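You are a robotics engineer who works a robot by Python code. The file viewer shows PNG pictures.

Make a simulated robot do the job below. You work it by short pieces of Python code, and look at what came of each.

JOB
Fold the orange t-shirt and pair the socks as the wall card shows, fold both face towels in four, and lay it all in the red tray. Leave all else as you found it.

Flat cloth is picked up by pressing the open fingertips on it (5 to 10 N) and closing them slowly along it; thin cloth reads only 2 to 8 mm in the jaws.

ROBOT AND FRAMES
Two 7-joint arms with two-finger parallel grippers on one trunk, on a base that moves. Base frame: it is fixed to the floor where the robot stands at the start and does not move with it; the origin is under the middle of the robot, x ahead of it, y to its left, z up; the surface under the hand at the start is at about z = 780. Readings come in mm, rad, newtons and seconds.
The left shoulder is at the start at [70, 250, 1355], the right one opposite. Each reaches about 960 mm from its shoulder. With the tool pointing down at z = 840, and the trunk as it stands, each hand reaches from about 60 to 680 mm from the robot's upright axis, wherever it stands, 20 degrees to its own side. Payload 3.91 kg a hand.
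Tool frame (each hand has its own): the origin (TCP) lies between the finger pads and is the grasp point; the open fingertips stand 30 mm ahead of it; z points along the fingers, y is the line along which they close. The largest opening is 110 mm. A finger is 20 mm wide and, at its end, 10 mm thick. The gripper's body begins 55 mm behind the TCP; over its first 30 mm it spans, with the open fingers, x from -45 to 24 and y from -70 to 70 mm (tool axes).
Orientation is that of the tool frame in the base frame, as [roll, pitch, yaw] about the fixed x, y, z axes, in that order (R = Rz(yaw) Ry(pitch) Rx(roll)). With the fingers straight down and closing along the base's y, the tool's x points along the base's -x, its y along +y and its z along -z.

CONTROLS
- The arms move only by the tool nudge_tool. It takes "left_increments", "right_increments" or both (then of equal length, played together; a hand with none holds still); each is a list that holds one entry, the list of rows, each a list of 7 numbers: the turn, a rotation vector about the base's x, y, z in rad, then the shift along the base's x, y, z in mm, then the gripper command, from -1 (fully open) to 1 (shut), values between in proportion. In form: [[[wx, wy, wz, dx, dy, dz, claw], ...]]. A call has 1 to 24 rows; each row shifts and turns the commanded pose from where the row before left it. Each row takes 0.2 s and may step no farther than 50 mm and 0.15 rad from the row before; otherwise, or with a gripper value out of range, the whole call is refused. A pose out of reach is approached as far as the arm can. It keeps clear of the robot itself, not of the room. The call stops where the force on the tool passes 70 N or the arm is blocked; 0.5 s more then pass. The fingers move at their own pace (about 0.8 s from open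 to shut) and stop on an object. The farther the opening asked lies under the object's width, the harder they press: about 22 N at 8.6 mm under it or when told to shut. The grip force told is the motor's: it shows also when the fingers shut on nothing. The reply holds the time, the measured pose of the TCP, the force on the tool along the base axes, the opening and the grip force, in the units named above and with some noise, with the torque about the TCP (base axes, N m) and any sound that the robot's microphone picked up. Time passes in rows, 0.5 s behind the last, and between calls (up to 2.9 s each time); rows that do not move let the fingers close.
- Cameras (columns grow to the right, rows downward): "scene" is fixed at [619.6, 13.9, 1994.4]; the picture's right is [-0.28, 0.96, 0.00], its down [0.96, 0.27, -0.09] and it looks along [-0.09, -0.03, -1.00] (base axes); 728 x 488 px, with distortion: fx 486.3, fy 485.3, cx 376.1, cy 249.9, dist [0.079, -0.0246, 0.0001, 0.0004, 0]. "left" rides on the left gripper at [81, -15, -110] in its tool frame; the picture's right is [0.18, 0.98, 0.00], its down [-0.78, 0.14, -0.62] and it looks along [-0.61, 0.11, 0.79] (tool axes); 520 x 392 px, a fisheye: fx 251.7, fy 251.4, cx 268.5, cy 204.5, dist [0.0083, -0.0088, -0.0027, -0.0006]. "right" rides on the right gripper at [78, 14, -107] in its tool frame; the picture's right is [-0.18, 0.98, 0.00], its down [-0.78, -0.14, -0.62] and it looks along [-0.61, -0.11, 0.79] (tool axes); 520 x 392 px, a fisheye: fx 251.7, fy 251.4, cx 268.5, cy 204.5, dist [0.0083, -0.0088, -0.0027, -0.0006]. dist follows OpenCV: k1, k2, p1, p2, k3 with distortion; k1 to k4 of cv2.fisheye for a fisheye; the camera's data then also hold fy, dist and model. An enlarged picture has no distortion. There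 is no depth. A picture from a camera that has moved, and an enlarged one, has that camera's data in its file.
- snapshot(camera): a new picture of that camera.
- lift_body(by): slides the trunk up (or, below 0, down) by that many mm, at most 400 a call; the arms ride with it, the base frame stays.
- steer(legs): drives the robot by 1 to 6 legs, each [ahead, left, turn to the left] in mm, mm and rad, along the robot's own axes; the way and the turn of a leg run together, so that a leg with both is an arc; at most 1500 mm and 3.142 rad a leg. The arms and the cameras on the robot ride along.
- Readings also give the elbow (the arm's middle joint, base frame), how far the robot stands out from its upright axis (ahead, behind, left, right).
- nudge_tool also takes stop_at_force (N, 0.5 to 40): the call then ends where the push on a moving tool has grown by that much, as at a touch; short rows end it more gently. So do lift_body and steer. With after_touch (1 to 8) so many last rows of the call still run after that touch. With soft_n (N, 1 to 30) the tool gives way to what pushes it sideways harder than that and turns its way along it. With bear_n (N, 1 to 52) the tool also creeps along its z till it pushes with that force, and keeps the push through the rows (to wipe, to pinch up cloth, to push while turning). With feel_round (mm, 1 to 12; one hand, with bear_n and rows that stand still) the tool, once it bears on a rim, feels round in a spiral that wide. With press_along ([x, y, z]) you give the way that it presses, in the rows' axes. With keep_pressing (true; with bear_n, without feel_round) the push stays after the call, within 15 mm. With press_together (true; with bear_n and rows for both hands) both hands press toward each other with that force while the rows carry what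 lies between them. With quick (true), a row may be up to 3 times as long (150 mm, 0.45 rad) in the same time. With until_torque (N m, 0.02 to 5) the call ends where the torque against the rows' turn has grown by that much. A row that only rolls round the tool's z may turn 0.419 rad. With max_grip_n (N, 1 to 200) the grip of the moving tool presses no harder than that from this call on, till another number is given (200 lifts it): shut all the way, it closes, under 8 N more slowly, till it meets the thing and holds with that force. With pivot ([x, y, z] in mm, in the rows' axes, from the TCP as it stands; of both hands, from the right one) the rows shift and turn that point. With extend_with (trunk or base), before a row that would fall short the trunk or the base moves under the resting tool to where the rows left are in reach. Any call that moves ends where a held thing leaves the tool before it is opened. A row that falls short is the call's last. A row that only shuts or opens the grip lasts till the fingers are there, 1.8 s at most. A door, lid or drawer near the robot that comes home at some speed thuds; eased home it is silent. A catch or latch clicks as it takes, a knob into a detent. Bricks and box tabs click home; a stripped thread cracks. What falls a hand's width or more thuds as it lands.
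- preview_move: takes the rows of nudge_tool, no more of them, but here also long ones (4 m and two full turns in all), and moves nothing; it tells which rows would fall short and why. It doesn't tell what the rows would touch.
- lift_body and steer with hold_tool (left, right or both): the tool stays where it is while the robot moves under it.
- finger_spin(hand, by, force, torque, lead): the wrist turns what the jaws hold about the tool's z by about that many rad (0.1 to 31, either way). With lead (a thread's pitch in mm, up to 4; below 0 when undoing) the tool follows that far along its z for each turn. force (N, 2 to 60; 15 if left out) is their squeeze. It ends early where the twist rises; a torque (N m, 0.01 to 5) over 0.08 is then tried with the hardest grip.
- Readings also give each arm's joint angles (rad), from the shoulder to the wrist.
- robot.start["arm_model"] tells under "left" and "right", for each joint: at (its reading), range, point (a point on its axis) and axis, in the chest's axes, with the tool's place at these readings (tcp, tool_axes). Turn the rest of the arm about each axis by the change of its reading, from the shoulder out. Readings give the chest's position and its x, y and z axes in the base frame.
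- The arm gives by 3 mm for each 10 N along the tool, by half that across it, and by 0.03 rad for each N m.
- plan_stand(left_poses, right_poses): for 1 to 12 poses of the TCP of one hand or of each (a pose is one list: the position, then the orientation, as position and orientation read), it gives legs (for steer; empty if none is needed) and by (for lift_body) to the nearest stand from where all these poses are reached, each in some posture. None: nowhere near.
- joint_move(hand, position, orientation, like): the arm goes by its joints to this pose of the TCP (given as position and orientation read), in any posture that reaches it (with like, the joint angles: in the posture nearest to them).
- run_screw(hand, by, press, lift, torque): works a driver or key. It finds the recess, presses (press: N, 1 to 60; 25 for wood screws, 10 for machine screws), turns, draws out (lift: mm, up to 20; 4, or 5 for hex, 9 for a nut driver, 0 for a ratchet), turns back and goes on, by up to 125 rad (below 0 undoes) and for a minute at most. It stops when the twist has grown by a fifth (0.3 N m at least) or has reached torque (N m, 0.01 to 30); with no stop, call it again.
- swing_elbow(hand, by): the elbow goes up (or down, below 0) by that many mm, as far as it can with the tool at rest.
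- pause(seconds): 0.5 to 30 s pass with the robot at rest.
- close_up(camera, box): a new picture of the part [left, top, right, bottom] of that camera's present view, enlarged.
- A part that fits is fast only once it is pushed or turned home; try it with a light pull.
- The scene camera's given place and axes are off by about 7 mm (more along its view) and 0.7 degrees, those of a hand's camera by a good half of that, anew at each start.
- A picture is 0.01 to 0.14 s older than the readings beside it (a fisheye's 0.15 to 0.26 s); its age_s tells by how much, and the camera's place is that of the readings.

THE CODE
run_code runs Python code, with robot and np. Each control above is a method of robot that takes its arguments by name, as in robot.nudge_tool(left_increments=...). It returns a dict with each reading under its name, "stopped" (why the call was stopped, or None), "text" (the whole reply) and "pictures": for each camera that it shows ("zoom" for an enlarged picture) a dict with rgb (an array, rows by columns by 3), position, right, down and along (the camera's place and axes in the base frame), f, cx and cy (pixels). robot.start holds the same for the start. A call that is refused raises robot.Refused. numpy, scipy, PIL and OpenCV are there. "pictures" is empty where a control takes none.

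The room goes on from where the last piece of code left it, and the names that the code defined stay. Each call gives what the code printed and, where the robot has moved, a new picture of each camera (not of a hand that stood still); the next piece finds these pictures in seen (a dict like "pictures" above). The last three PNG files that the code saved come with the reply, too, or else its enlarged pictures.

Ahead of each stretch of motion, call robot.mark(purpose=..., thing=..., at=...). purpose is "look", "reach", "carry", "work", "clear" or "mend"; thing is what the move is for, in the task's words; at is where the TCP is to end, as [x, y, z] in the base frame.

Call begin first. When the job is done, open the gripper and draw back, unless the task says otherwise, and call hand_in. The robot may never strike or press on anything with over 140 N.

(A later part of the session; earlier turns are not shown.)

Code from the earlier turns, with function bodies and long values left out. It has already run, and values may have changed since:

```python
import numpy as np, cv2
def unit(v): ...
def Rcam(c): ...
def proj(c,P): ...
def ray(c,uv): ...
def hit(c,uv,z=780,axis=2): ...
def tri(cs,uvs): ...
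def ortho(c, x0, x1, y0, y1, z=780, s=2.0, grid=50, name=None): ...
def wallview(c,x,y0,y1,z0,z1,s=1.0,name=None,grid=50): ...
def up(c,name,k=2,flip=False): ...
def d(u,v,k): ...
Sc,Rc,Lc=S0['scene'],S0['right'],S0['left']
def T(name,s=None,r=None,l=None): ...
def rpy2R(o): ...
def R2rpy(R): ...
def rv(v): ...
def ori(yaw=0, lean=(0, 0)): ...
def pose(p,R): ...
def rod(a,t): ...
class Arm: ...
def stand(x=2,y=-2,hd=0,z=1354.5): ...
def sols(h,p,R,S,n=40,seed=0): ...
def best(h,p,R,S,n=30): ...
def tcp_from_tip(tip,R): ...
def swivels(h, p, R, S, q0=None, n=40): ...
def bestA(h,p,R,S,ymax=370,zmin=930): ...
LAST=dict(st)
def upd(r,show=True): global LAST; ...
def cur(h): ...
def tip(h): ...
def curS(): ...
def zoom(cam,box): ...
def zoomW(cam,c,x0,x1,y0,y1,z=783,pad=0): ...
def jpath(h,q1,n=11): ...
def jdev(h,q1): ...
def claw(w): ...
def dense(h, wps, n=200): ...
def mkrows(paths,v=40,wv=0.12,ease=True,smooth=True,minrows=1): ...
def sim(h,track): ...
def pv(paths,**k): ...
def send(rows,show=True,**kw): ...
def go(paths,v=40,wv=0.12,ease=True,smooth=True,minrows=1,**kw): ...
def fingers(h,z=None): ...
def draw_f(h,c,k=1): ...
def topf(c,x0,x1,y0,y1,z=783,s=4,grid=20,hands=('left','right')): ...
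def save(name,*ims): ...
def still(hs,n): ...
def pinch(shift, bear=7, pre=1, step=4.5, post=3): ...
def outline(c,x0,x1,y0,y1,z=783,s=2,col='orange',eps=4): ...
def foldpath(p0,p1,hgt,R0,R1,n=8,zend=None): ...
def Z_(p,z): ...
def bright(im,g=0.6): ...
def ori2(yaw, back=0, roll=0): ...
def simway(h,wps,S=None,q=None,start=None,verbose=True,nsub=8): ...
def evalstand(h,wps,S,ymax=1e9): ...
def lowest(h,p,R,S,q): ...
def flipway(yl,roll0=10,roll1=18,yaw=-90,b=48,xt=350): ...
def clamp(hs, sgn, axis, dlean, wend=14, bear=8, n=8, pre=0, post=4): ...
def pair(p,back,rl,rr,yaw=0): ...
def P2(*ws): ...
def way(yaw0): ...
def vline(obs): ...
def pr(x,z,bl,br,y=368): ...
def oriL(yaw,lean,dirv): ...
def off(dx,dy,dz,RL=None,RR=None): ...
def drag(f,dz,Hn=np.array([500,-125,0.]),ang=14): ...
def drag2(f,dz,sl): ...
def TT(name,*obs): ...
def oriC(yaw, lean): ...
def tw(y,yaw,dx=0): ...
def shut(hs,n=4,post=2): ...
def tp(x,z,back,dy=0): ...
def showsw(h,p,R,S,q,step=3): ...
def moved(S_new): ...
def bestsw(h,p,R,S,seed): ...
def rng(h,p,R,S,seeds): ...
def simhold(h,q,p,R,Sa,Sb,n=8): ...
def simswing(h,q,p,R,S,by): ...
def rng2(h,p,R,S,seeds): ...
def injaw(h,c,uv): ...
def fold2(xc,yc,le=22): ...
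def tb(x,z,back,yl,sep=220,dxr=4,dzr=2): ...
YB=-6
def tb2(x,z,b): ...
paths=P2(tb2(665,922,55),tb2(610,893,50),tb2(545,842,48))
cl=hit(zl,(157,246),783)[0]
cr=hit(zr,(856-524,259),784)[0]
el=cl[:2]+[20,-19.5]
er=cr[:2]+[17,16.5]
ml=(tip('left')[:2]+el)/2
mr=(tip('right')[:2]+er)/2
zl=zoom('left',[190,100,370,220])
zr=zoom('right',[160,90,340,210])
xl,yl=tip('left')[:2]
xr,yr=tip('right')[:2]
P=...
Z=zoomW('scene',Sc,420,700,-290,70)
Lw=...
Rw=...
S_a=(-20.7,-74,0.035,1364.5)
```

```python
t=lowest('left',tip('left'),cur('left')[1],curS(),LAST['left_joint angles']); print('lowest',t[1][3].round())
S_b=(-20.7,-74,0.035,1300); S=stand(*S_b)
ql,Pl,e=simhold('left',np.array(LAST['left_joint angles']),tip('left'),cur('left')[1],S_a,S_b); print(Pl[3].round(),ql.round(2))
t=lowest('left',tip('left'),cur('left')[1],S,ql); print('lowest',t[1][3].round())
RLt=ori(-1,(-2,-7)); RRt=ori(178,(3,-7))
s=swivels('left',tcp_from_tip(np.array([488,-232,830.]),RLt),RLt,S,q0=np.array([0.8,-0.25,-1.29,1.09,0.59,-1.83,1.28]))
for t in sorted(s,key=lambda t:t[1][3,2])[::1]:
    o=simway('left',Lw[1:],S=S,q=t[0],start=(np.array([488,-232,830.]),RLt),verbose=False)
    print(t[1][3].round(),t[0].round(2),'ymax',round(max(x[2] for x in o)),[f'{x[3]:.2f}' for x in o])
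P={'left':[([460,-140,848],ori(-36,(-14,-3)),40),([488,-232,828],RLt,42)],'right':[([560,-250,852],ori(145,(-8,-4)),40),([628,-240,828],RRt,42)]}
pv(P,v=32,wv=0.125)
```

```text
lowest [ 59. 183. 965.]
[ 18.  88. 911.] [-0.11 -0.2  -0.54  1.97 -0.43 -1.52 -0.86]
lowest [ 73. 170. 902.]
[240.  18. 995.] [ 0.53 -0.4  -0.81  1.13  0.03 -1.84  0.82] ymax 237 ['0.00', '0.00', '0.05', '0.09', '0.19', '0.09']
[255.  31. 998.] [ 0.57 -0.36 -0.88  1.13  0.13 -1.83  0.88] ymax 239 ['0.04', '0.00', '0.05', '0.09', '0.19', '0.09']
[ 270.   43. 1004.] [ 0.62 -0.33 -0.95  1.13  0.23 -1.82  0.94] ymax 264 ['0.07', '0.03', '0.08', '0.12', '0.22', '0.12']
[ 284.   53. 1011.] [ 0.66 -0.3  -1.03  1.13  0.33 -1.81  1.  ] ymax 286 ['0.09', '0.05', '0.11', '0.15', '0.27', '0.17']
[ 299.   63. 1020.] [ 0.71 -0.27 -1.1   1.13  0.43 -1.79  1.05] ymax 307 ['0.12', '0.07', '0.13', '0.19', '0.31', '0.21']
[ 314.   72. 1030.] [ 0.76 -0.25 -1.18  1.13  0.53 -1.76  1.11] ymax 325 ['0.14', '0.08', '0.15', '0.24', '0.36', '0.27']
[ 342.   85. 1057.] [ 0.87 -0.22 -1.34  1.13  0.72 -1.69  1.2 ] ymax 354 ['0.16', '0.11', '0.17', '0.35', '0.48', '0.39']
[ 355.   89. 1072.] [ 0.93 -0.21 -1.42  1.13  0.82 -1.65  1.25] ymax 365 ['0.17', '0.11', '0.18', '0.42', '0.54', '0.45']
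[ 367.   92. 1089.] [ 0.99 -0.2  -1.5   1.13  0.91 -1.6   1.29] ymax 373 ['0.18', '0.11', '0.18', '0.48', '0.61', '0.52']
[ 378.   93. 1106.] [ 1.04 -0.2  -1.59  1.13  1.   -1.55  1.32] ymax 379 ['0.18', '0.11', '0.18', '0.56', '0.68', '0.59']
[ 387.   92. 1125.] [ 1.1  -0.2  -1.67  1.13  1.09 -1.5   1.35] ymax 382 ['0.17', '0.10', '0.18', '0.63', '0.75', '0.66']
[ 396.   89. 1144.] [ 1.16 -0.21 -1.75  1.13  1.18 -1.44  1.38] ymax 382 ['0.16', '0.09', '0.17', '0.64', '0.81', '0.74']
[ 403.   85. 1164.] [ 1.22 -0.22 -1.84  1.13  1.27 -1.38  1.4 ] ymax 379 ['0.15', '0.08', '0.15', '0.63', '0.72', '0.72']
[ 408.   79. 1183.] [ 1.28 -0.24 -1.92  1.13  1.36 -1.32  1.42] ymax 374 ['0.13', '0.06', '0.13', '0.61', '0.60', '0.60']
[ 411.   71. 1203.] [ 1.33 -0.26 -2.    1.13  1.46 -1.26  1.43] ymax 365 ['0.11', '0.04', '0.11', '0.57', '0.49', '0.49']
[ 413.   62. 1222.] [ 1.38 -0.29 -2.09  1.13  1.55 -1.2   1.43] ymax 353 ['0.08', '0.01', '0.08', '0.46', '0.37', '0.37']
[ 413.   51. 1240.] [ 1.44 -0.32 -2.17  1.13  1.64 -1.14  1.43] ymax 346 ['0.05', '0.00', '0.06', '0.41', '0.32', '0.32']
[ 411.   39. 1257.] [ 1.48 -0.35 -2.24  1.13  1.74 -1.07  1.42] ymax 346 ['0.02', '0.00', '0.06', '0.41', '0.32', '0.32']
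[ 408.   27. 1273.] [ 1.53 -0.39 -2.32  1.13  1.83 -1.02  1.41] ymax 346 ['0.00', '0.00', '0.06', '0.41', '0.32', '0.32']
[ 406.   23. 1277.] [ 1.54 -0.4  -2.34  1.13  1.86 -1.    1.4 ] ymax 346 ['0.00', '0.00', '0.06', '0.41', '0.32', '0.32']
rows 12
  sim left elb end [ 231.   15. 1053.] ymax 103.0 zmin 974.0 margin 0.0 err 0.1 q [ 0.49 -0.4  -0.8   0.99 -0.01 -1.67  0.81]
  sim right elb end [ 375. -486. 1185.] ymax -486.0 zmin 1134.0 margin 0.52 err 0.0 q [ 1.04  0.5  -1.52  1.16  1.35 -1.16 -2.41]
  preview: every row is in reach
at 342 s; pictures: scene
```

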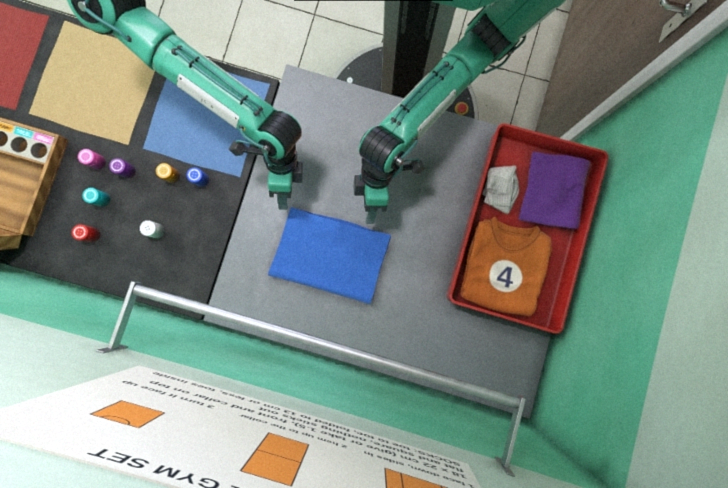

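```python
robot.mark(purpose='reach',thing='blue face towel (right corners, for the second fold)',at=[487,-236,858])
r=go(P,v=32,wv=0.125)
if not r['stopped']:
    r=upd(robot.lift_body(by=-64,hold_tool='both'))
    zl=zoom('left',[170,60,370,260]); zr=zoom('right',[170,60,370,260])
    save('b.png',topf(zl,420,560,-300,-160,786),topf(zr,560,700,-310,-170,787))
    o=simway('left',Lw[1:]); o=simway('right',Rw[1:])
```

```text
t 347.3 stopped None
  left p [ 487.8 -236.1  857.3] tip [ 488.7 -232.2  827.6] o [3.01 0.03 3.13] F [0.3, -0.1, -0.3] w 42.2 g 0.1 
     elb [318.1, 71.9, 1096.2] q [ 0.78 -0.24 -1.33  1.    0.61 -1.58  1.15]
  right p [ 629.9 -243.2  857.8] tip [ 628.4 -239.4  828.1] o [-3.02  0.05 -0.04] F [-0.4, -0.4, -0.1] w 42.0 g 0.2 
     elb [373.0, -490.0, 1183.1] q [ 1.03  0.52 -1.5   1.2   1.33 -1.17 -2.39]
  base [-20.7, -71.8, 0.035] chest [-13.9, -75.2, 1365.2]
   ["left joints allow a turn about the tool's z of: [4.363, -0.698]", "right joints allow a turn about the tool's z of: [5.585, -0.524]", 'stops so far: 1']
t 348.9 stopped None
  left p [ 487.4 -236.2  857.5] tip [ 488.4 -232.3  827.8] o [3.01 0.03 3.13] F [0.1, -0.3, -0.3] w 42.2 g 0.0 
     elb [333.9, 82.9, 1046.0] q [ 0.83 -0.22 -1.29  1.15  0.65 -1.72  1.19]
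  right p [ 630.1 -243.2  858.3] tip [ 628.6 -239.4  828.6] o [-3.02  0.05 -0.04] F [-0.4, -0.3, -0.4] w 42.0 g 0.0 
     elb [377.0, -511.9, 1151.1] q [ 1.11  0.58 -1.49  1.33  1.36 -1.25 -2.33]
  base [-20.7, -71.8, 0.035] chest [-14.1, -75.4, 1302.3]
   ['stops so far: 1']
  left tip [ 488. -232.  783.] elb [ 324.   75. 1036.] ymax 80 wr [ 480. -259. 1001.] m 0.17(j2) err 0 q [ 0.79 -0.23 -1.32  1.04  0.63 -1.62  1.17]
  left tip [ 488. -218.  783.] elb [ 326.   54. 1048.] ymax 73 wr [ 480. -279.  994.] m 0.11(j2) err 0 q [ 0.82 -0.29 -1.37  0.95  0.61 -1.71  1.17]
  left tip [ 488. -120.  875.] elb [ 327.  222. 1024.] ymax 222 wr [ 480. -108. 1095.] m 0.18(j2) err 0 q [ 0.78  0.13 -1.15  1.61  0.76 -1.74  1.17]
  left tip [488. -22. 805.] elb [241. 343. 997.] ymax 343 wr [ 480.   60. 1009.] m 0.32(j6) err 0 q [ 0.56  0.45 -1.    1.69  0.92 -1.32  0.88]
  left tip [488.  28. 808.] elb [ 266.  346. 1016.] ymax 346 wr [ 480.   43. 1027.] m 0.44(j6) err 0 q [ 0.65  0.46 -1.09  1.72  0.78 -1.56  0.99]
  left tip [490.  30. 842.] elb [ 279.  345. 1026.] ymax 346 wr [ 482.   38. 1062.] m 0.35(j6) err 0 q [ 0.69  0.45 -1.08  1.77  0.81 -1.66  1.02]
  right tip [ 626. -238.  783.] elb [ 377. -495. 1129.] ymax -495 wr [ 637. -265. 1001.] m 0.59(j7) err 0 q [ 1.06  0.53 -1.51  1.22  1.35 -1.19 -2.41]
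  right tip [ 626. -224.  783.] elb [ 365. -504. 1118.] ymax -496 wr [ 637. -285.  994.] m 0.49(j7) err 0 q [ 1.01  0.55 -1.44  1.21  1.45 -1.11 -2.51]
  right tip [ 626. -125.  875.] elb [ 428. -409. 1171.] ymax -409 wr [ 637. -114. 1094.] m 0.56(j7) err 0 q [ 1.23  0.3  -1.57  1.25  1.3  -1.45 -2.14]
  right tip [626. -25. 805.] elb [ 411. -211. 1145.] ymax -211 wr [ 637.   50. 1012.] m 0.20(j2) err 0 q [ 1.16 -0.2  -1.72  0.61  1.21 -1.52 -2.19]
  right tip [626.  25. 808.] elb [ 417. -253. 1136.] ymax -217 wr [ 637.   25. 1028.] m 0.22(j2) err 0 q [ 1.14 -0.09 -1.58  0.78  1.28 -1.32 -2.2 ]
at 349 s; pictures: scene, right, left, b.png
```

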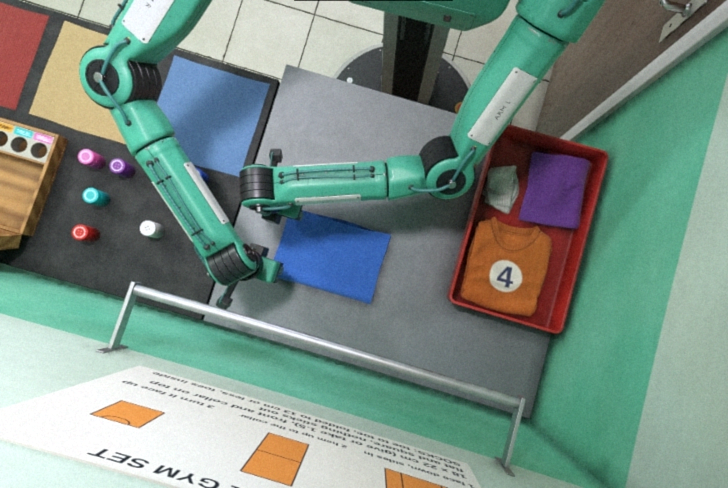

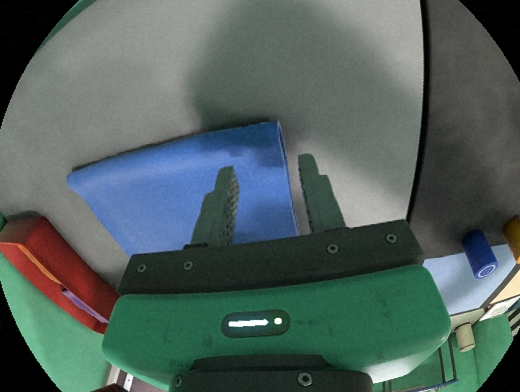

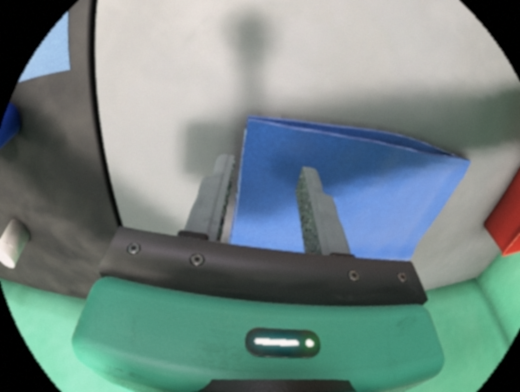

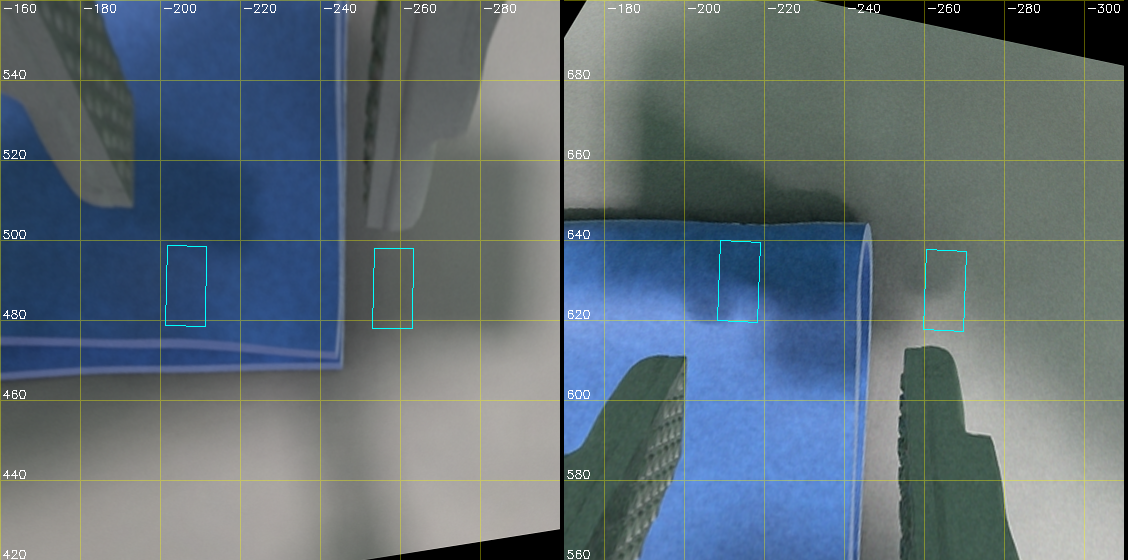

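```python
r=go({'left':[([490,-236,793],RLt,42)],'right':[([624,-237,794],RRt,42)]},v=13,show=False)
r=send(still(['left','right'],7),bear_n=8)
A=np.hstack([zoom('left',[180,90,360,250])['rgb'],zoom('right',[180,90,360,250])['rgb']]); save('c.png',bright(A,.8))
tl,tr_=tip('left'),tip('right')
if tl[2]<785.5 and tr_[2]<788:
    robot.mark(purpose='work',thing='blue face towel (pinch the right edge)',at=[490,-229,813])
    r=clamp(['left','right'],{'left':1,'right':-1},[1,-0.025,0],9,wend=14,bear=8,n=7,post=4)
    zl=zoom('left',[180,90,360,250]); zr=zoom('right',[180,90,360,250]); save('a.png',bright(zl['rgb'],.8),bright(zr['rgb'],.8))
    Z=zoomW('scene',Sc,420,700,-290,70); save('b.png',bright(ortho(Z,420,700,-290,70,z=786,s=2.6,grid=20),.8))
```

```text
t 351.7 stopped None
  left p [ 489.3 -238.5  813. ] tip [ 490.4 -235.   783.2] o [3.02 0.04 3.12] F [-0.4, 0.0, 9.2] w 42.2 g 0.2 
     elb [321.9, 75.1, 1035.9] q [ 0.79 -0.24 -1.31  1.04  0.62 -1.61  1.15]
  right p [ 624.5 -239.8  815.5] tip [ 622.9 -236.4  785.7] o [-3.03  0.06 -0.03] F [-0.5, -0.8, 7.0] w 41.8 g 0.0 
     elb [374.9, -497.1, 1130.0] q [ 1.06  0.53 -1.5   1.25  1.33 -1.21 -2.36]
  base [-20.7, -71.8, 0.035] chest [-16.0, -74.5, 1302.5]
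   ['left_mean force: [0.26, -0.4, 4.27]', 'right_mean force: [-0.37, -0.7, 5.01]', "left joints allow a turn about the tool's z of: [4.363, -0.698]", "right joints allow a turn about the tool's z of: [5.411, -0.524]", 'stops so far: 1']
t 359.3 stopped None
  left p [ 488.6 -229.3  812.1] tip [ 489.8 -221.3  783.2] o [2.87 0.04 3.11] F [1.7, -2.2, 7.3] w 8.0 g 9.1 
     elb [323.9, 53.9, 1047.1] q [ 0.82 -0.29 -1.35  0.96  0.59 -1.71  1.15]
  right p [ 625.1 -230.9  815.1] tip [ 623.7 -222.9  786.2] o [-2.87  0.05 -0.02] F [-4.2, -4.0, 9.9] w 7.8 g 11.2 
     elb [363.0, -505.9, 1117.9] q [ 1.01  0.56 -1.43  1.25  1.41 -1.13 -2.45]
  base [-20.7, -71.8, 0.035] chest [-16.1, -75.3, 1302.2]
   ['left_mean force: [0.33, -2.38, 7.65]', 'right_mean force: [-2.21, -3.43, 7.26]', "left joints allow a turn about the tool's z of: [4.363, 0.0]", "right joints allow a turn about the tool's z of: [5.411, -0.524]", 'stops so far: 1']
at 359 s; pictures: scene, right, left, c.png, a.png, b.png
```

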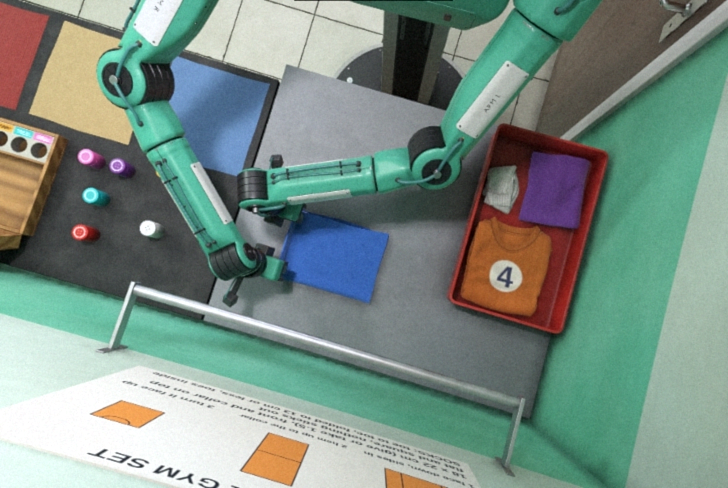

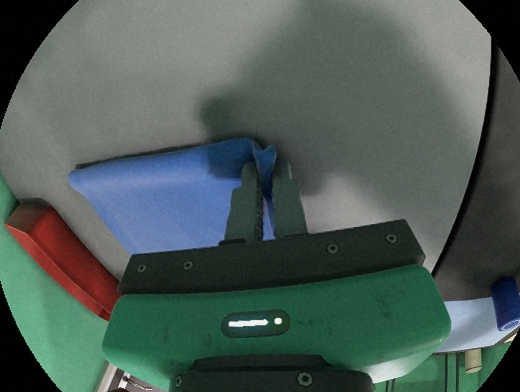

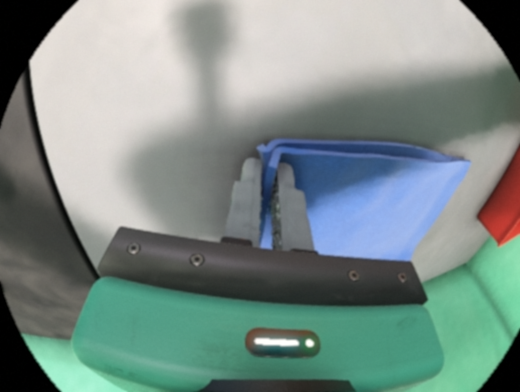

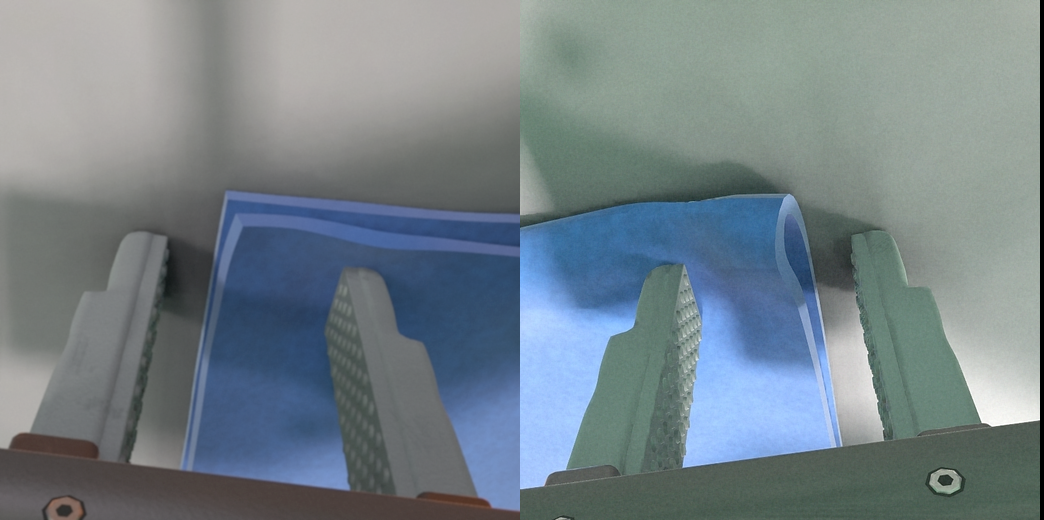

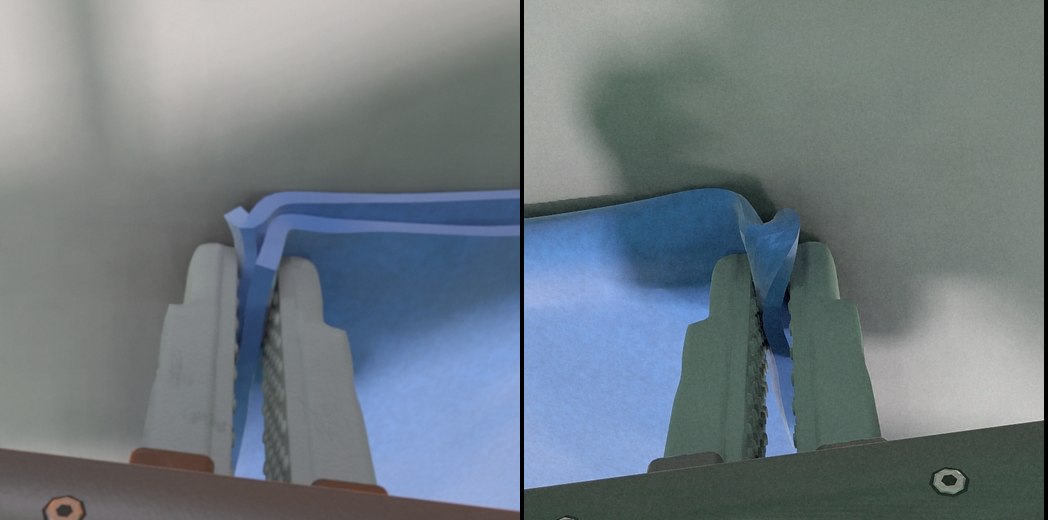

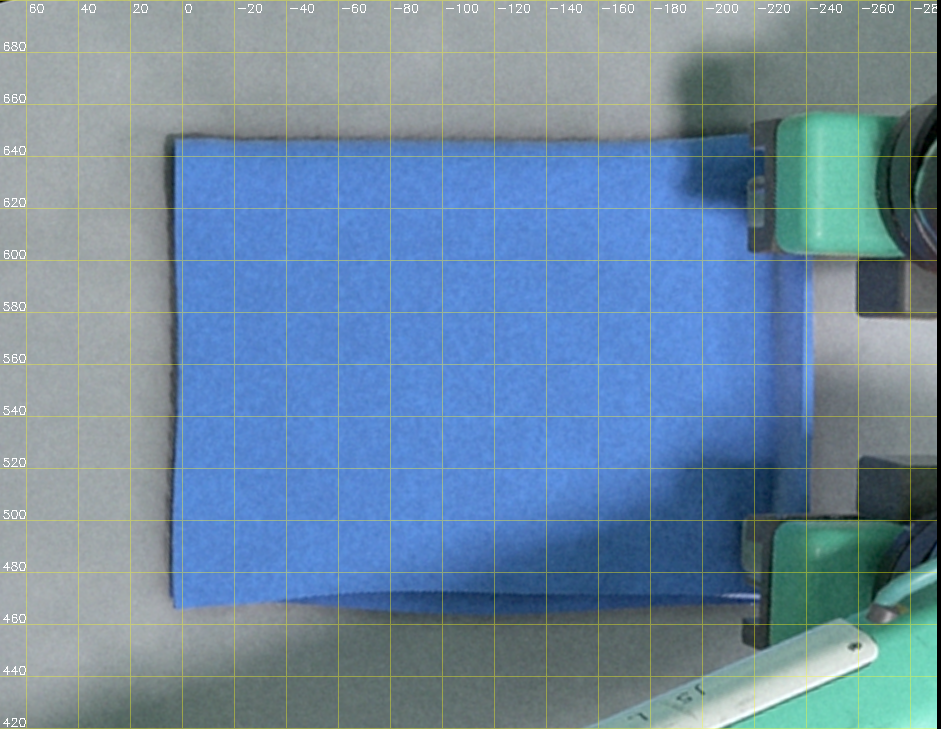

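```python
P={'left':foldpath(tip('left'),[489,-26,808],76,cur('left')[1],ori(0,(-2,23))),
   'right':foldpath(tip('right'),[623,-25,810],76,cur('right')[1],ori(180,(3,22)))}
robot.mark(purpose='work',thing='blue face towel (second fold)',at=[488,-14,835])
if pv(P,v=22,wv=0.09):
    r=go(P,v=22,wv=0.09)
    zl=zoom('left',[160,70,380,250]); zr=zoom('right',[160,70,380,250]); save('a.png',bright(zl['rgb'],.8),bright(zr['rgb'],.8))
    Z=zoomW('scene',Sc,430,690,-200,60,783); ortho(Z,430,690,-200,60,z=797,s=3,grid=20,name='top.png')
```

```text
rows 14
  sim left elb end [237. 338. 993.] ymax 338.0 zmin 993.0 margin 0.1 err 0.1 q [ 0.54  0.43 -0.96  1.69  0.92 -1.33  0.86]
  sim right elb end [ 407. -204. 1146.] ymax -204.0 zmin 1117.0 margin 0.18 err 0.1 q [ 1.16 -0.22 -1.71  0.59  1.19 -1.56 -2.2 ]
  preview: every row is in reach
t 363.2 stopped None
  left p [488.2 -13.2 832.6] tip [489.3 -24.9 805. ] o [-2.74  0.04 -3.13] F [0.9, -0.6, -0.2] w 7.0 g 6.9 
     elb [235.1, 339.1, 988.1] q [ 0.53  0.44 -0.96  1.71  0.9  -1.34  0.88]
  right p [624.2 -12.1 834.1] tip [622.7 -23.2 806.3] o [ 2.76  0.05 -0.  ] F [0.0, 0.8, -0.3] w 7.1 g 10.4 
     elb [409.9, -212.0, 1142.1] q [ 1.16 -0.2  -1.7   0.65  1.17 -1.57 -2.17]
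  base [-20.7, -71.8, 0.036] chest [-14.3, -71.9, 1300.4]
   ["left joints allow a turn about the tool's z of: [4.189, -2.618]", "right joints allow a turn about the tool's z of: [5.236, -0.698]", 'stops so far: 1']
at 363 s; pictures: scene, right, left, a.png, top.png
```

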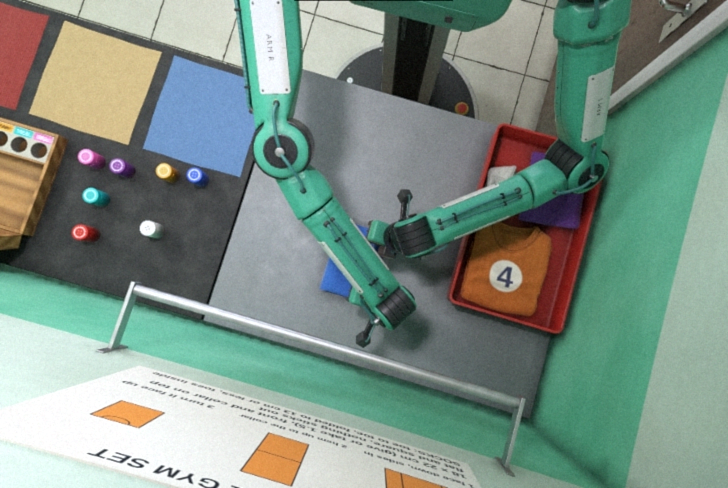

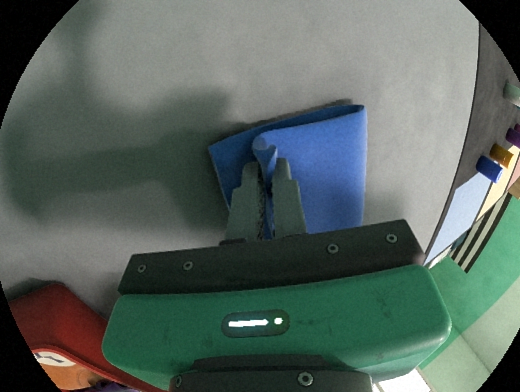

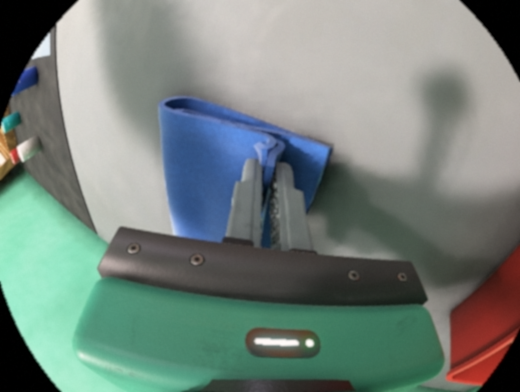

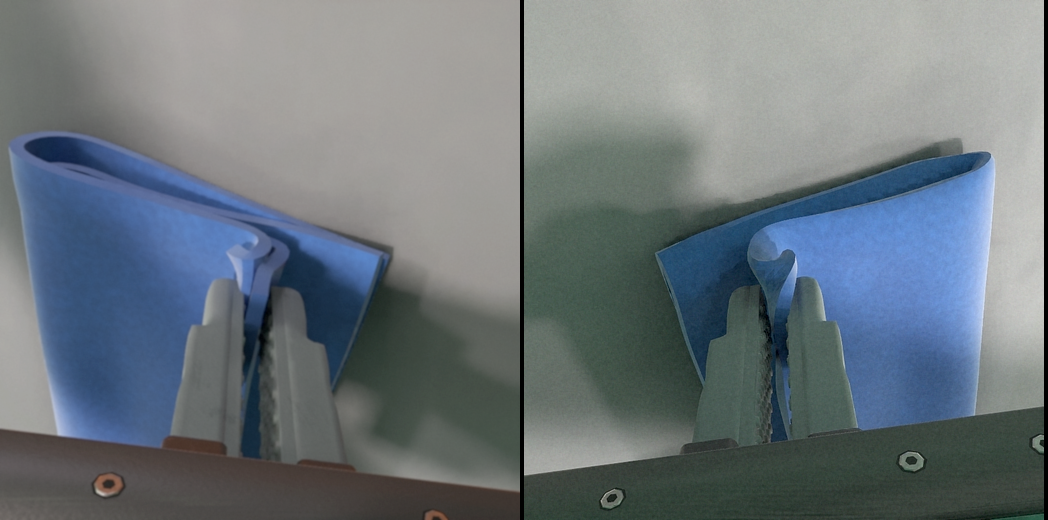

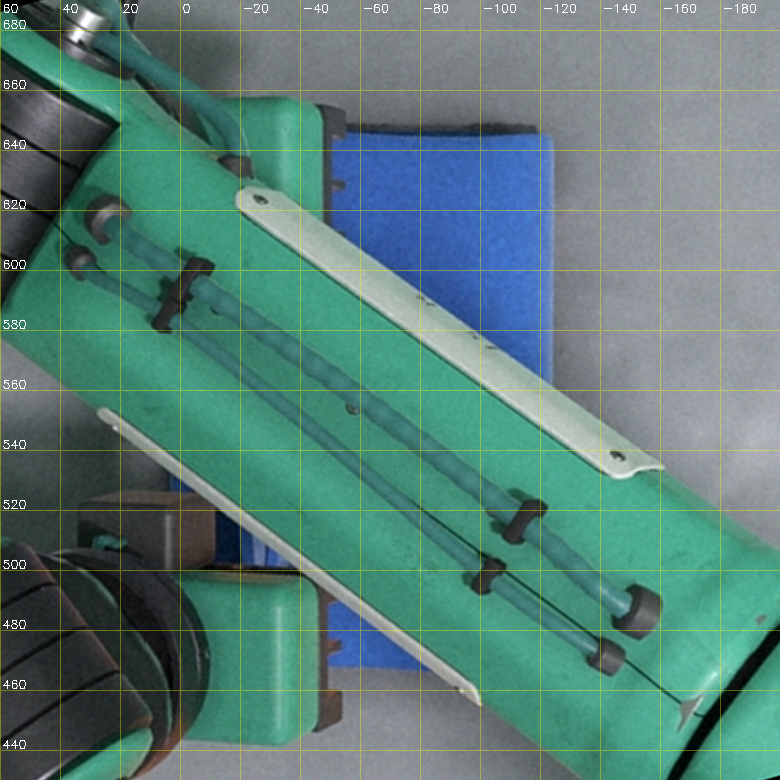

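```python
robot.mark(purpose='clear',thing='blue face towel (let go of the edge)',at=[491,32,872])
P={'left':[([489,-21,807],ori(0,(-2,22)),18),([489,1,808],ori(0,(-2,13)),24),([489,28,808],ori(0,(-2,5)),26),([491,32,842],ori(3,(-2,2)),34)],
   'right':[([623,-20,808],ori(180,(3,20)),18),([623,2,809],ori(180,(3,10)),24),([623,30,809],ori(180,(3,1)),26),([624,20,842],ori(177,(3,-4)),34)]}
if pv(P,v=16,wv=0.1):
    r=go(P,v=16,wv=0.1)
    zl=zoom('left',[70,40,350,250]); zr=zoom('right',[190,40,470,250]); save('a.png',bright(zl['rgb'],.8),bright(zr['rgb'],.8))
    Z=zoomW('scene',Sc,430,690,-200,60,783); ortho(Z,430,690,-200,60,z=797,s=3,grid=20,name='top.png')
```

```text
rows 7
  sim left elb end [ 274.  342. 1016.] ymax 345.0 zmin 988.0 margin 0.32 err 0.3 q [ 0.67  0.44 -1.04  1.76  0.78 -1.68  1.05]
  sim right elb end [ 424. -290. 1139.] ymax -206.0 zmin 1132.0 margin 0.2 err 0.3 q [ 1.15  0.01 -1.5   0.95  1.27 -1.35 -2.11]
  preview: every row is in reach
t 365.2 stopped None
  left p [490.2  33.2 872.3] tip [491.1  32.3 842.3] o [-3.11  0.03 -3.09] F [0.3, 0.1, -0.5] w 35.0 g 0.0 
     elb [274.1, 342.0, 1018.8] q [ 0.67  0.44 -1.05  1.78  0.78 -1.69  1.06]
  right p [625.7  17.1 872.5] tip [623.8  19.3 842.6] o [-3.07  0.07 -0.05] F [-0.2, 0.0, -0.1] w 35.2 g 0.0 
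     elb [424.8, -294.1, 1140.9] q [ 1.16  0.02 -1.51  0.97  1.28 -1.35 -2.1 ]
  base [-20.7, -71.8, 0.035] chest [-14.0, -72.0, 1300.9]
   ["left joints allow a turn about the tool's z of: [4.363, -2.618]", "right joints allow a turn about the tool's z of: [5.236, -0.873]", 'stops so far: 1']
at 365 s; pictures: scene, right, left, a.png, top.png
```

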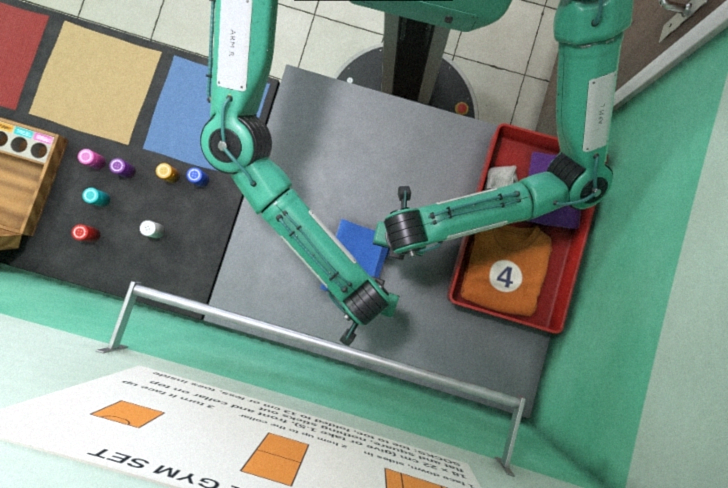

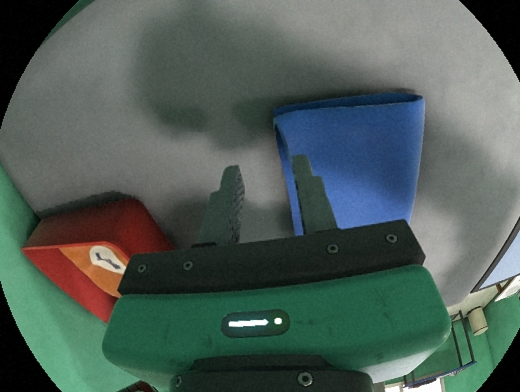

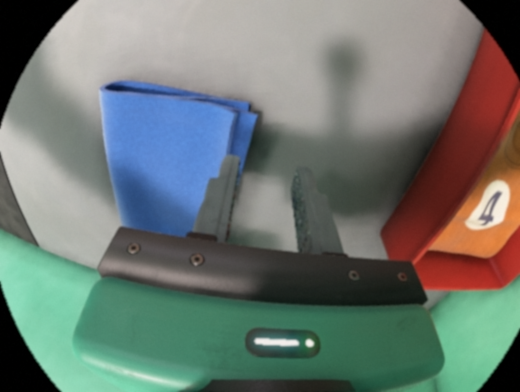

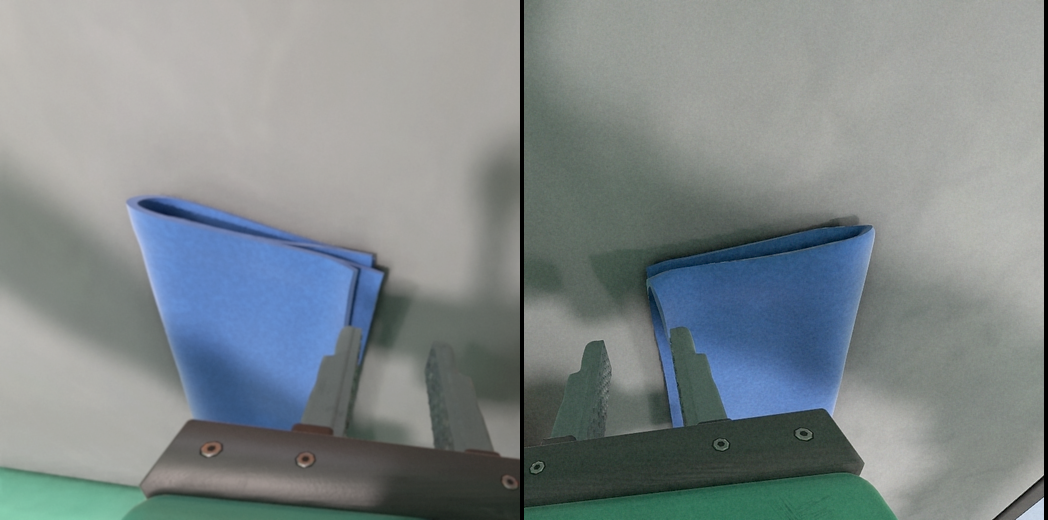

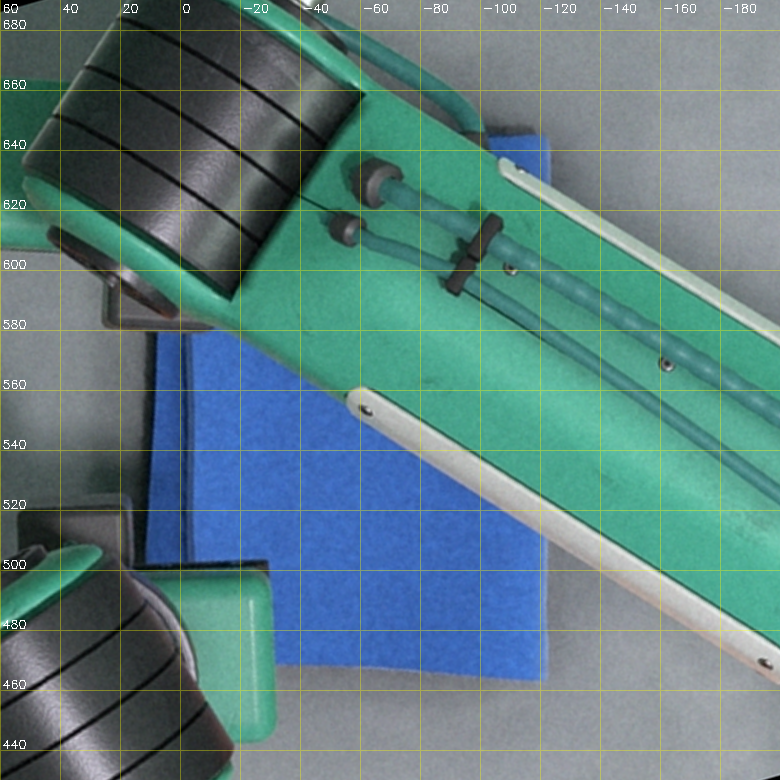

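```python
RG=ori(-0.5,(0,-13)); RG2=ori(-0.5,(0,-27)); RV=ori(0,(0,-2))
S_a=(-20.7,-74,0.035,1301)
for p1 in ([540,-10,915.],[540,60,915.],[530,120,950.],[480,60,915.]):
  p1=np.array(p1)
  for zt in (1440,1485):
    o=simway('left',[([525,-40,848],ori(0,(0,-4))),([557,-108,836],RG),([557,-104,787],RG),([557,-89,787],RG2),([553,-55,850],ori(0,(0,-12))),([548,-20,905],RV)],verbose=False,nsub=4); q=o[-1][0]; m0=[round(float(t[3]),2) for t in o]
    S_b=(-20.7,-74,0.035,zt); S=stand(*S_b)
    q,Pq,e=simhold('left',q,[548,-20,905],RV,S_a,S_b,5)
    o=simway('left',[(p1,RV)],S=S,q=q,start=(np.array([548,-20,905.]),RV),verbose=False); y0=o[0][2]
    t=lowest('left',p1,RV,S,o[0][0])
    o=simway('left',[([400,165,962],RV),([290,260,960],RV),([252,315,930],ori(0,(0,-4))),([252,350,872],ori(0,(0,-7))),([253,409,823],ori(0,(0,-20)))],S=S,q=t[0],start=(p1,RV),verbose=False,nsub=5)
    print(p1,zt,m0,'pre',round(y0),'low',t[1][3].round(),round(t[2],2),'ymax',round(max(x[2] for x in o)),'m',[round(float(x[3]),2) for x in o],o[-1][1][3].round())
```

```text
[540. -10. 915.] 1440 [0.24, 0.22, 0.24, 0.2, 0.18, 0.17] pre 268 low [ 199.  117. 1079.] 0.22 ymax 337 m [0.0, 0.01, 0.12, 0.28, 0.45] [-110.  337. 1103.]
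[540. -10. 915.] 1485 [0.24, 0.22, 0.24, 0.2, 0.18, 0.17] pre 257 low [ 193.  113. 1122.] 0.24 ymax 317 m [0.12, 0.13, 0.24, 0.39, 0.55] [-102.  317. 1136.]
[540.  60. 915.] 1440 [0.24, 0.22, 0.24, 0.2, 0.18, 0.17] pre 322 low [ 186.  141. 1070.] 0.2 ymax 337 m [0.0, 0.01, 0.12, 0.28, 0.45] [-110.  337. 1103.]
[540.  60. 915.] 1485 [0.24, 0.22, 0.24, 0.2, 0.18, 0.17] pre 311 low [ 180.  136. 1113.] 0.29 ymax 292 m [0.12, 0.12, 0.22, 0.37, 0.54] [-102.  292. 1128.]
[530. 120. 950.] 1440 [0.24, 0.22, 0.24, 0.2, 0.18, 0.17] pre 376 low [ 178.  162. 1065.] 0.09 ymax 219 m [0.0, 0.0, 0.06, 0.2, 0.4] [ -98.  219. 1066.]
[530. 120. 950.] 1485 [0.24, 0.22, 0.24, 0.2, 0.18, 0.17] pre 367 low [ 168.  157. 1107.] 0.21 ymax 276 m [0.12, 0.12, 0.21, 0.36, 0.53] [-101.  276. 1122.]
[480.  60. 915.] 1440 [0.24, 0.22, 0.24, 0.2, 0.18, 0.17] pre 348 low [ 134.  157. 1052.] 0.15 ymax 337 m [0.0, 0.01, 0.12, 0.28, 0.45] [-110.  337. 1103.]
[480.  60. 915.] 1485 [0.24, 0.22, 0.24, 0.2, 0.18, 0.17] pre 339 low [ 125.  153. 1095.] 0.27 ymax 308 m [0.12, 0.12, 0.23, 0.38, 0.55] [-102.  308. 1133.]
at 365 s; pictures: none, as the robot has not moved
```

```python
P={'left':[([500,18,846],ori(2,(-2,1)),40),([530,-40,848],ori(0,(0,-5)),46),([557,-107,836],RG,48)],
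   'right':[([622,-125,862],ori(165,(-2,-6)),38),([575,-265,900],ori(148,(-10,-10)),44),([500,-345,935],ori(132,(-18,-10)),50)]}
robot.mark(purpose='reach',thing='blue face towel (its crease, to carry it)',at=[557,-114,865])
if pv(P,v=34,wv=0.11):
    r=go(P,v=34,wv=0.11)
    zl=zoom('left',[130,30,410,260]); save('a.png',bright(zl['rgb'],.8),bright(topf(zl,450,660,-180,30,795,2.5,20,['left']),.8))
```

```text
rows 14
  sim left elb end [ 358.  156. 1055.] ymax 342.0 zmin 1018.0 margin 0.21 err 0.3 q [ 0.89 -0.04 -1.22  1.17  0.69 -1.79  1.02]
  sim right elb end [ 217. -676. 1210.] ymax -290.0 zmin 1139.0 margin 0.39 err 0.1 q [ 0.98  1.18 -1.36  2.12  1.02 -1.09 -1.26]
  preview: every row is in reach
t 369.1 stopped None
  left p [ 557.2 -114.1  864.7] tip [ 557.2 -107.4  835.5] o [ 2.92 -0.    3.14] F [0.1, -0.6, -0.4] w 46.9 g 0.0 
     elb [355.0, 158.1, 1052.1] q [ 0.88 -0.03 -1.21  1.19  0.68 -1.8   1.02]
  right p [ 490.6 -350.3  962.7] tip [ 499.7 -345.4  934.5] o [-2.8  -0.08 -0.86] F [-0.9, -0.3, -0.6] w 49.1 g 0.0 
     elb [217.1, -677.2, 1208.1] q [ 0.97  1.17 -1.35  2.14  1.01 -1.11 -1.24]
  base [-20.7, -71.8, 0.035] chest [-14.6, -75.5, 1301.1]
   ["left joints allow a turn about the tool's z of: [4.189, -2.269]", "right joints allow a turn about the tool's z of: [5.411, -1.745]", 'stops so far: 1']
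at 369 s; pictures: scene, right, left, a.png
```

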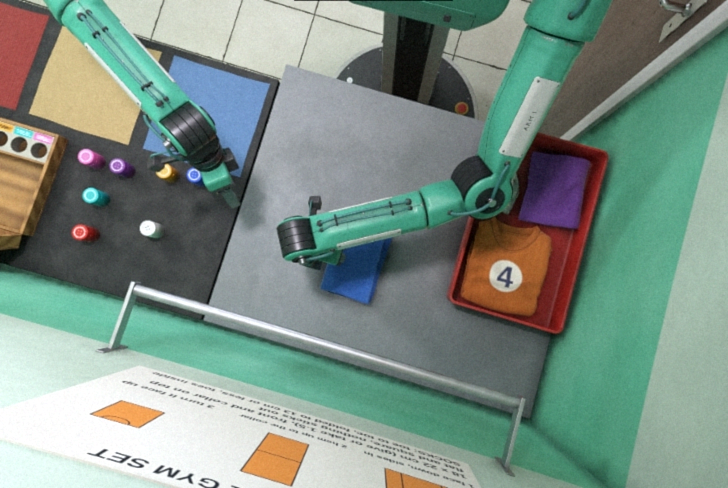

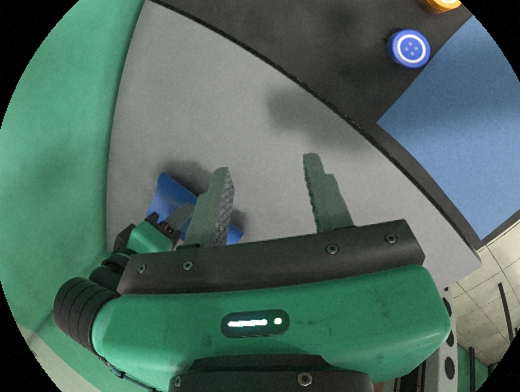

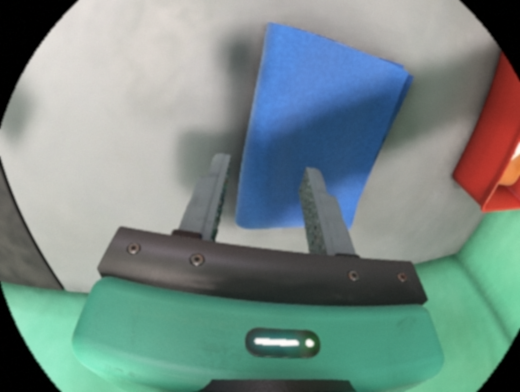

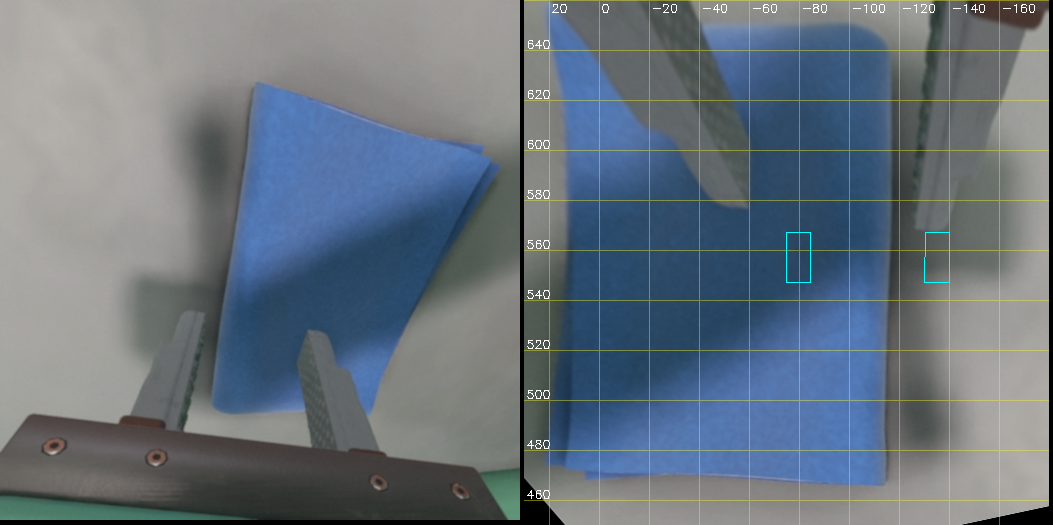

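```python
r=go({'left':[([558,-106,797],RG,47)]},v=13,show=False)
r=send(still(['left'],7),bear_n=8)
if tip('left')[2]<789.5:
    robot.mark(purpose='work',thing='blue face towel (grip the crease)',at=[558,-103,813])
    r=clamp(['left'],{'left':1},[1,0,0],14,wend=20,bear=7,n=7,post=5)
zl=zoom('left',[150,40,390,260]); save('a.png',bright(zl['rgb'],.8))
```

```text
t 371.9 stopped None
  left p [ 557.3 -110.8  815.7] tip [ 557.3 -104.2  786.4] o [ 2.92 -0.    3.14] F [-1.4, 0.4, 9.1] w 46.6 g 0.0 
     elb [346.0, 153.1, 1040.9] q [ 0.84 -0.04 -1.24  1.09  0.66 -1.69  1.  ]
  right p [ 490.1 -350.2  962.7] tip [ 499.2 -345.3  934.5] o [-2.8  -0.08 -0.86] F [-0.9, -0.5, -0.7] w 49.1 g 0.0 
     elb [217.1, -677.2, 1208.1] q [ 0.97  1.17 -1.35  2.14  1.01 -1.11 -1.24]
  base [-20.7, -71.8, 0.035] chest [-15.9, -75.4, 1300.9]
   ['left_mean force: [-0.39, -0.24, 3.82]', 'right_mean force: [-0.95, -0.44, -0.62]', "left joints allow a turn about the tool's z of: [4.189, -2.269]", 'stops so far: 1']
t 375.0 stopped None
  left p [ 557.9 -104.5  815. ] tip [558.  -90.8 788.3] o [2.67 0.   3.13] F [0.2, -1.2, 8.6] w 9.9 g 21.9 
     elb [352.1, 113.0, 1056.0] q [ 0.89 -0.14 -1.34  0.94  0.58 -1.82  1.  ]
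  right p [ 489.8 -350.2  962.6] tip [ 498.9 -345.2  934.5] o [-2.8  -0.08 -0.86] F [-0.7, -0.3, -0.6] w 49.1 g 0.1 
     elb [217.1, -676.9, 1207.1] q [ 0.97  1.17 -1.35  2.14  1.01 -1.11 -1.24]
  base [-20.7, -71.8, 0.035] chest [-15.6, -75.9, 1300.8]
   ['left_mean force: [-0.17, -2.08, 7.31]', 'right_mean force: [-0.9, -0.4, -0.5]', "left joints allow a turn about the tool's z of: [4.189, -2.269]", 'stops so far: 1']
at 375 s; pictures: scene, left, a.png
```

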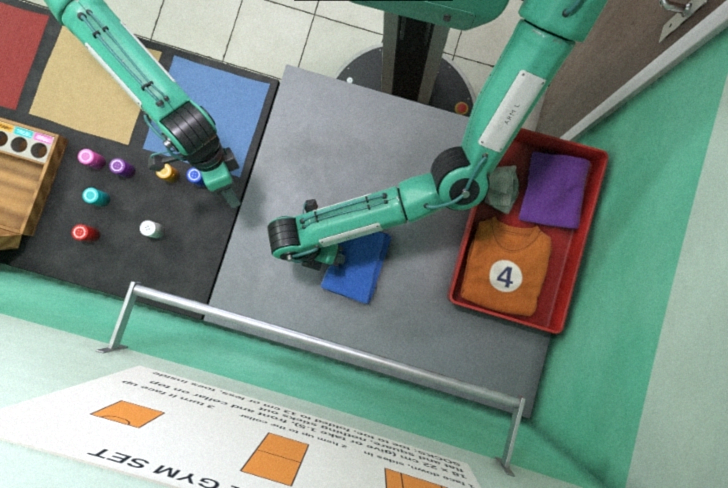

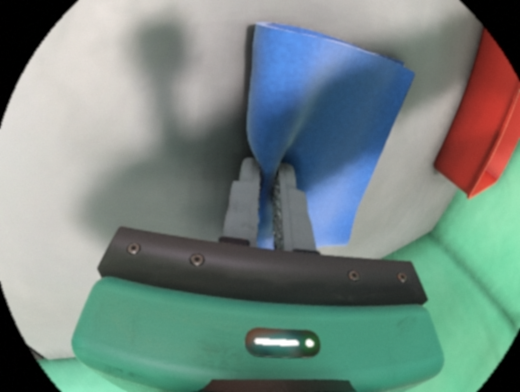

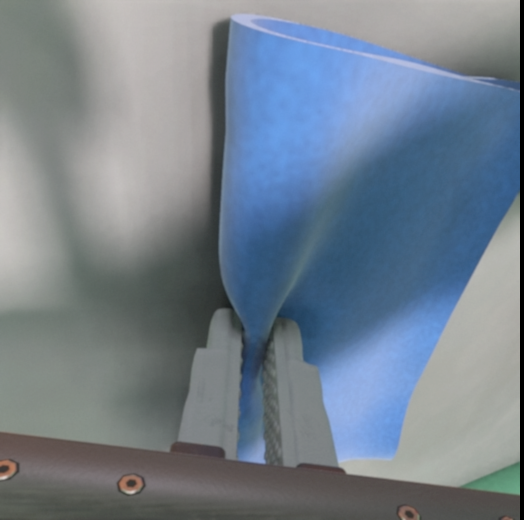

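```python
P={'left':[([558,-70,818],ori(0,(0,-19)),0),([554,-25,875],ori(0,(0,-8)),0),([545,30,918],RV,0)]}
robot.mark(purpose='carry',thing='blue face towel (into the red tray)',at=[545,29,948])
if pv(P,v=22,wv=0.08):
    r=go(P,v=22,wv=0.08)
    zl=zoom('left',[120,0,420,280]); z=zoom('scene',[350,210,460,310]); save('a.png',bright(zl['rgb'],.8),bright(z['rgb'],.8))
    rr=robot.snapshot(camera='right')['pictures']['right']; save('b.png',rr['rgb'])
```

```text
rows 10
  sim left elb end [ 327.  310. 1055.] ymax 310.0 zmin 1050.0 margin 0.15 err 0.2 q [ 0.84  0.35 -1.    1.65  0.87 -1.86  0.96]
  preview: every row is in reach
t 377.4 stopped None
  left p [543.8  30.5 945. ] tip [543.7  31.6 915. ] o [ 3.11 -0.    3.14] F [0.0, -0.1, -1.2] w 9.0 g 20.9 
     elb [333.0, 323.1, 1065.0] q [ 0.87  0.38 -1.06  1.67  0.92 -1.83  1.  ]
  right p [ 490.3 -349.8  962.5] tip [ 499.4 -344.9  934.3] o [-2.8  -0.08 -0.86] F [-0.9, -0.4, -0.4] w 49.1 g 0.1 
     elb [215.9, -677.1, 1207.1] q [ 0.98  1.18 -1.35  2.14  1.01 -1.11 -1.24]
  base [-20.7, -71.8, 0.035] chest [-15.0, -74.5, 1299.9]
   ["left joints allow a turn about the tool's z of: [4.189, -2.094]", 'stops so far: 1']
at 378 s; pictures: scene, left, a.png, b.png
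```

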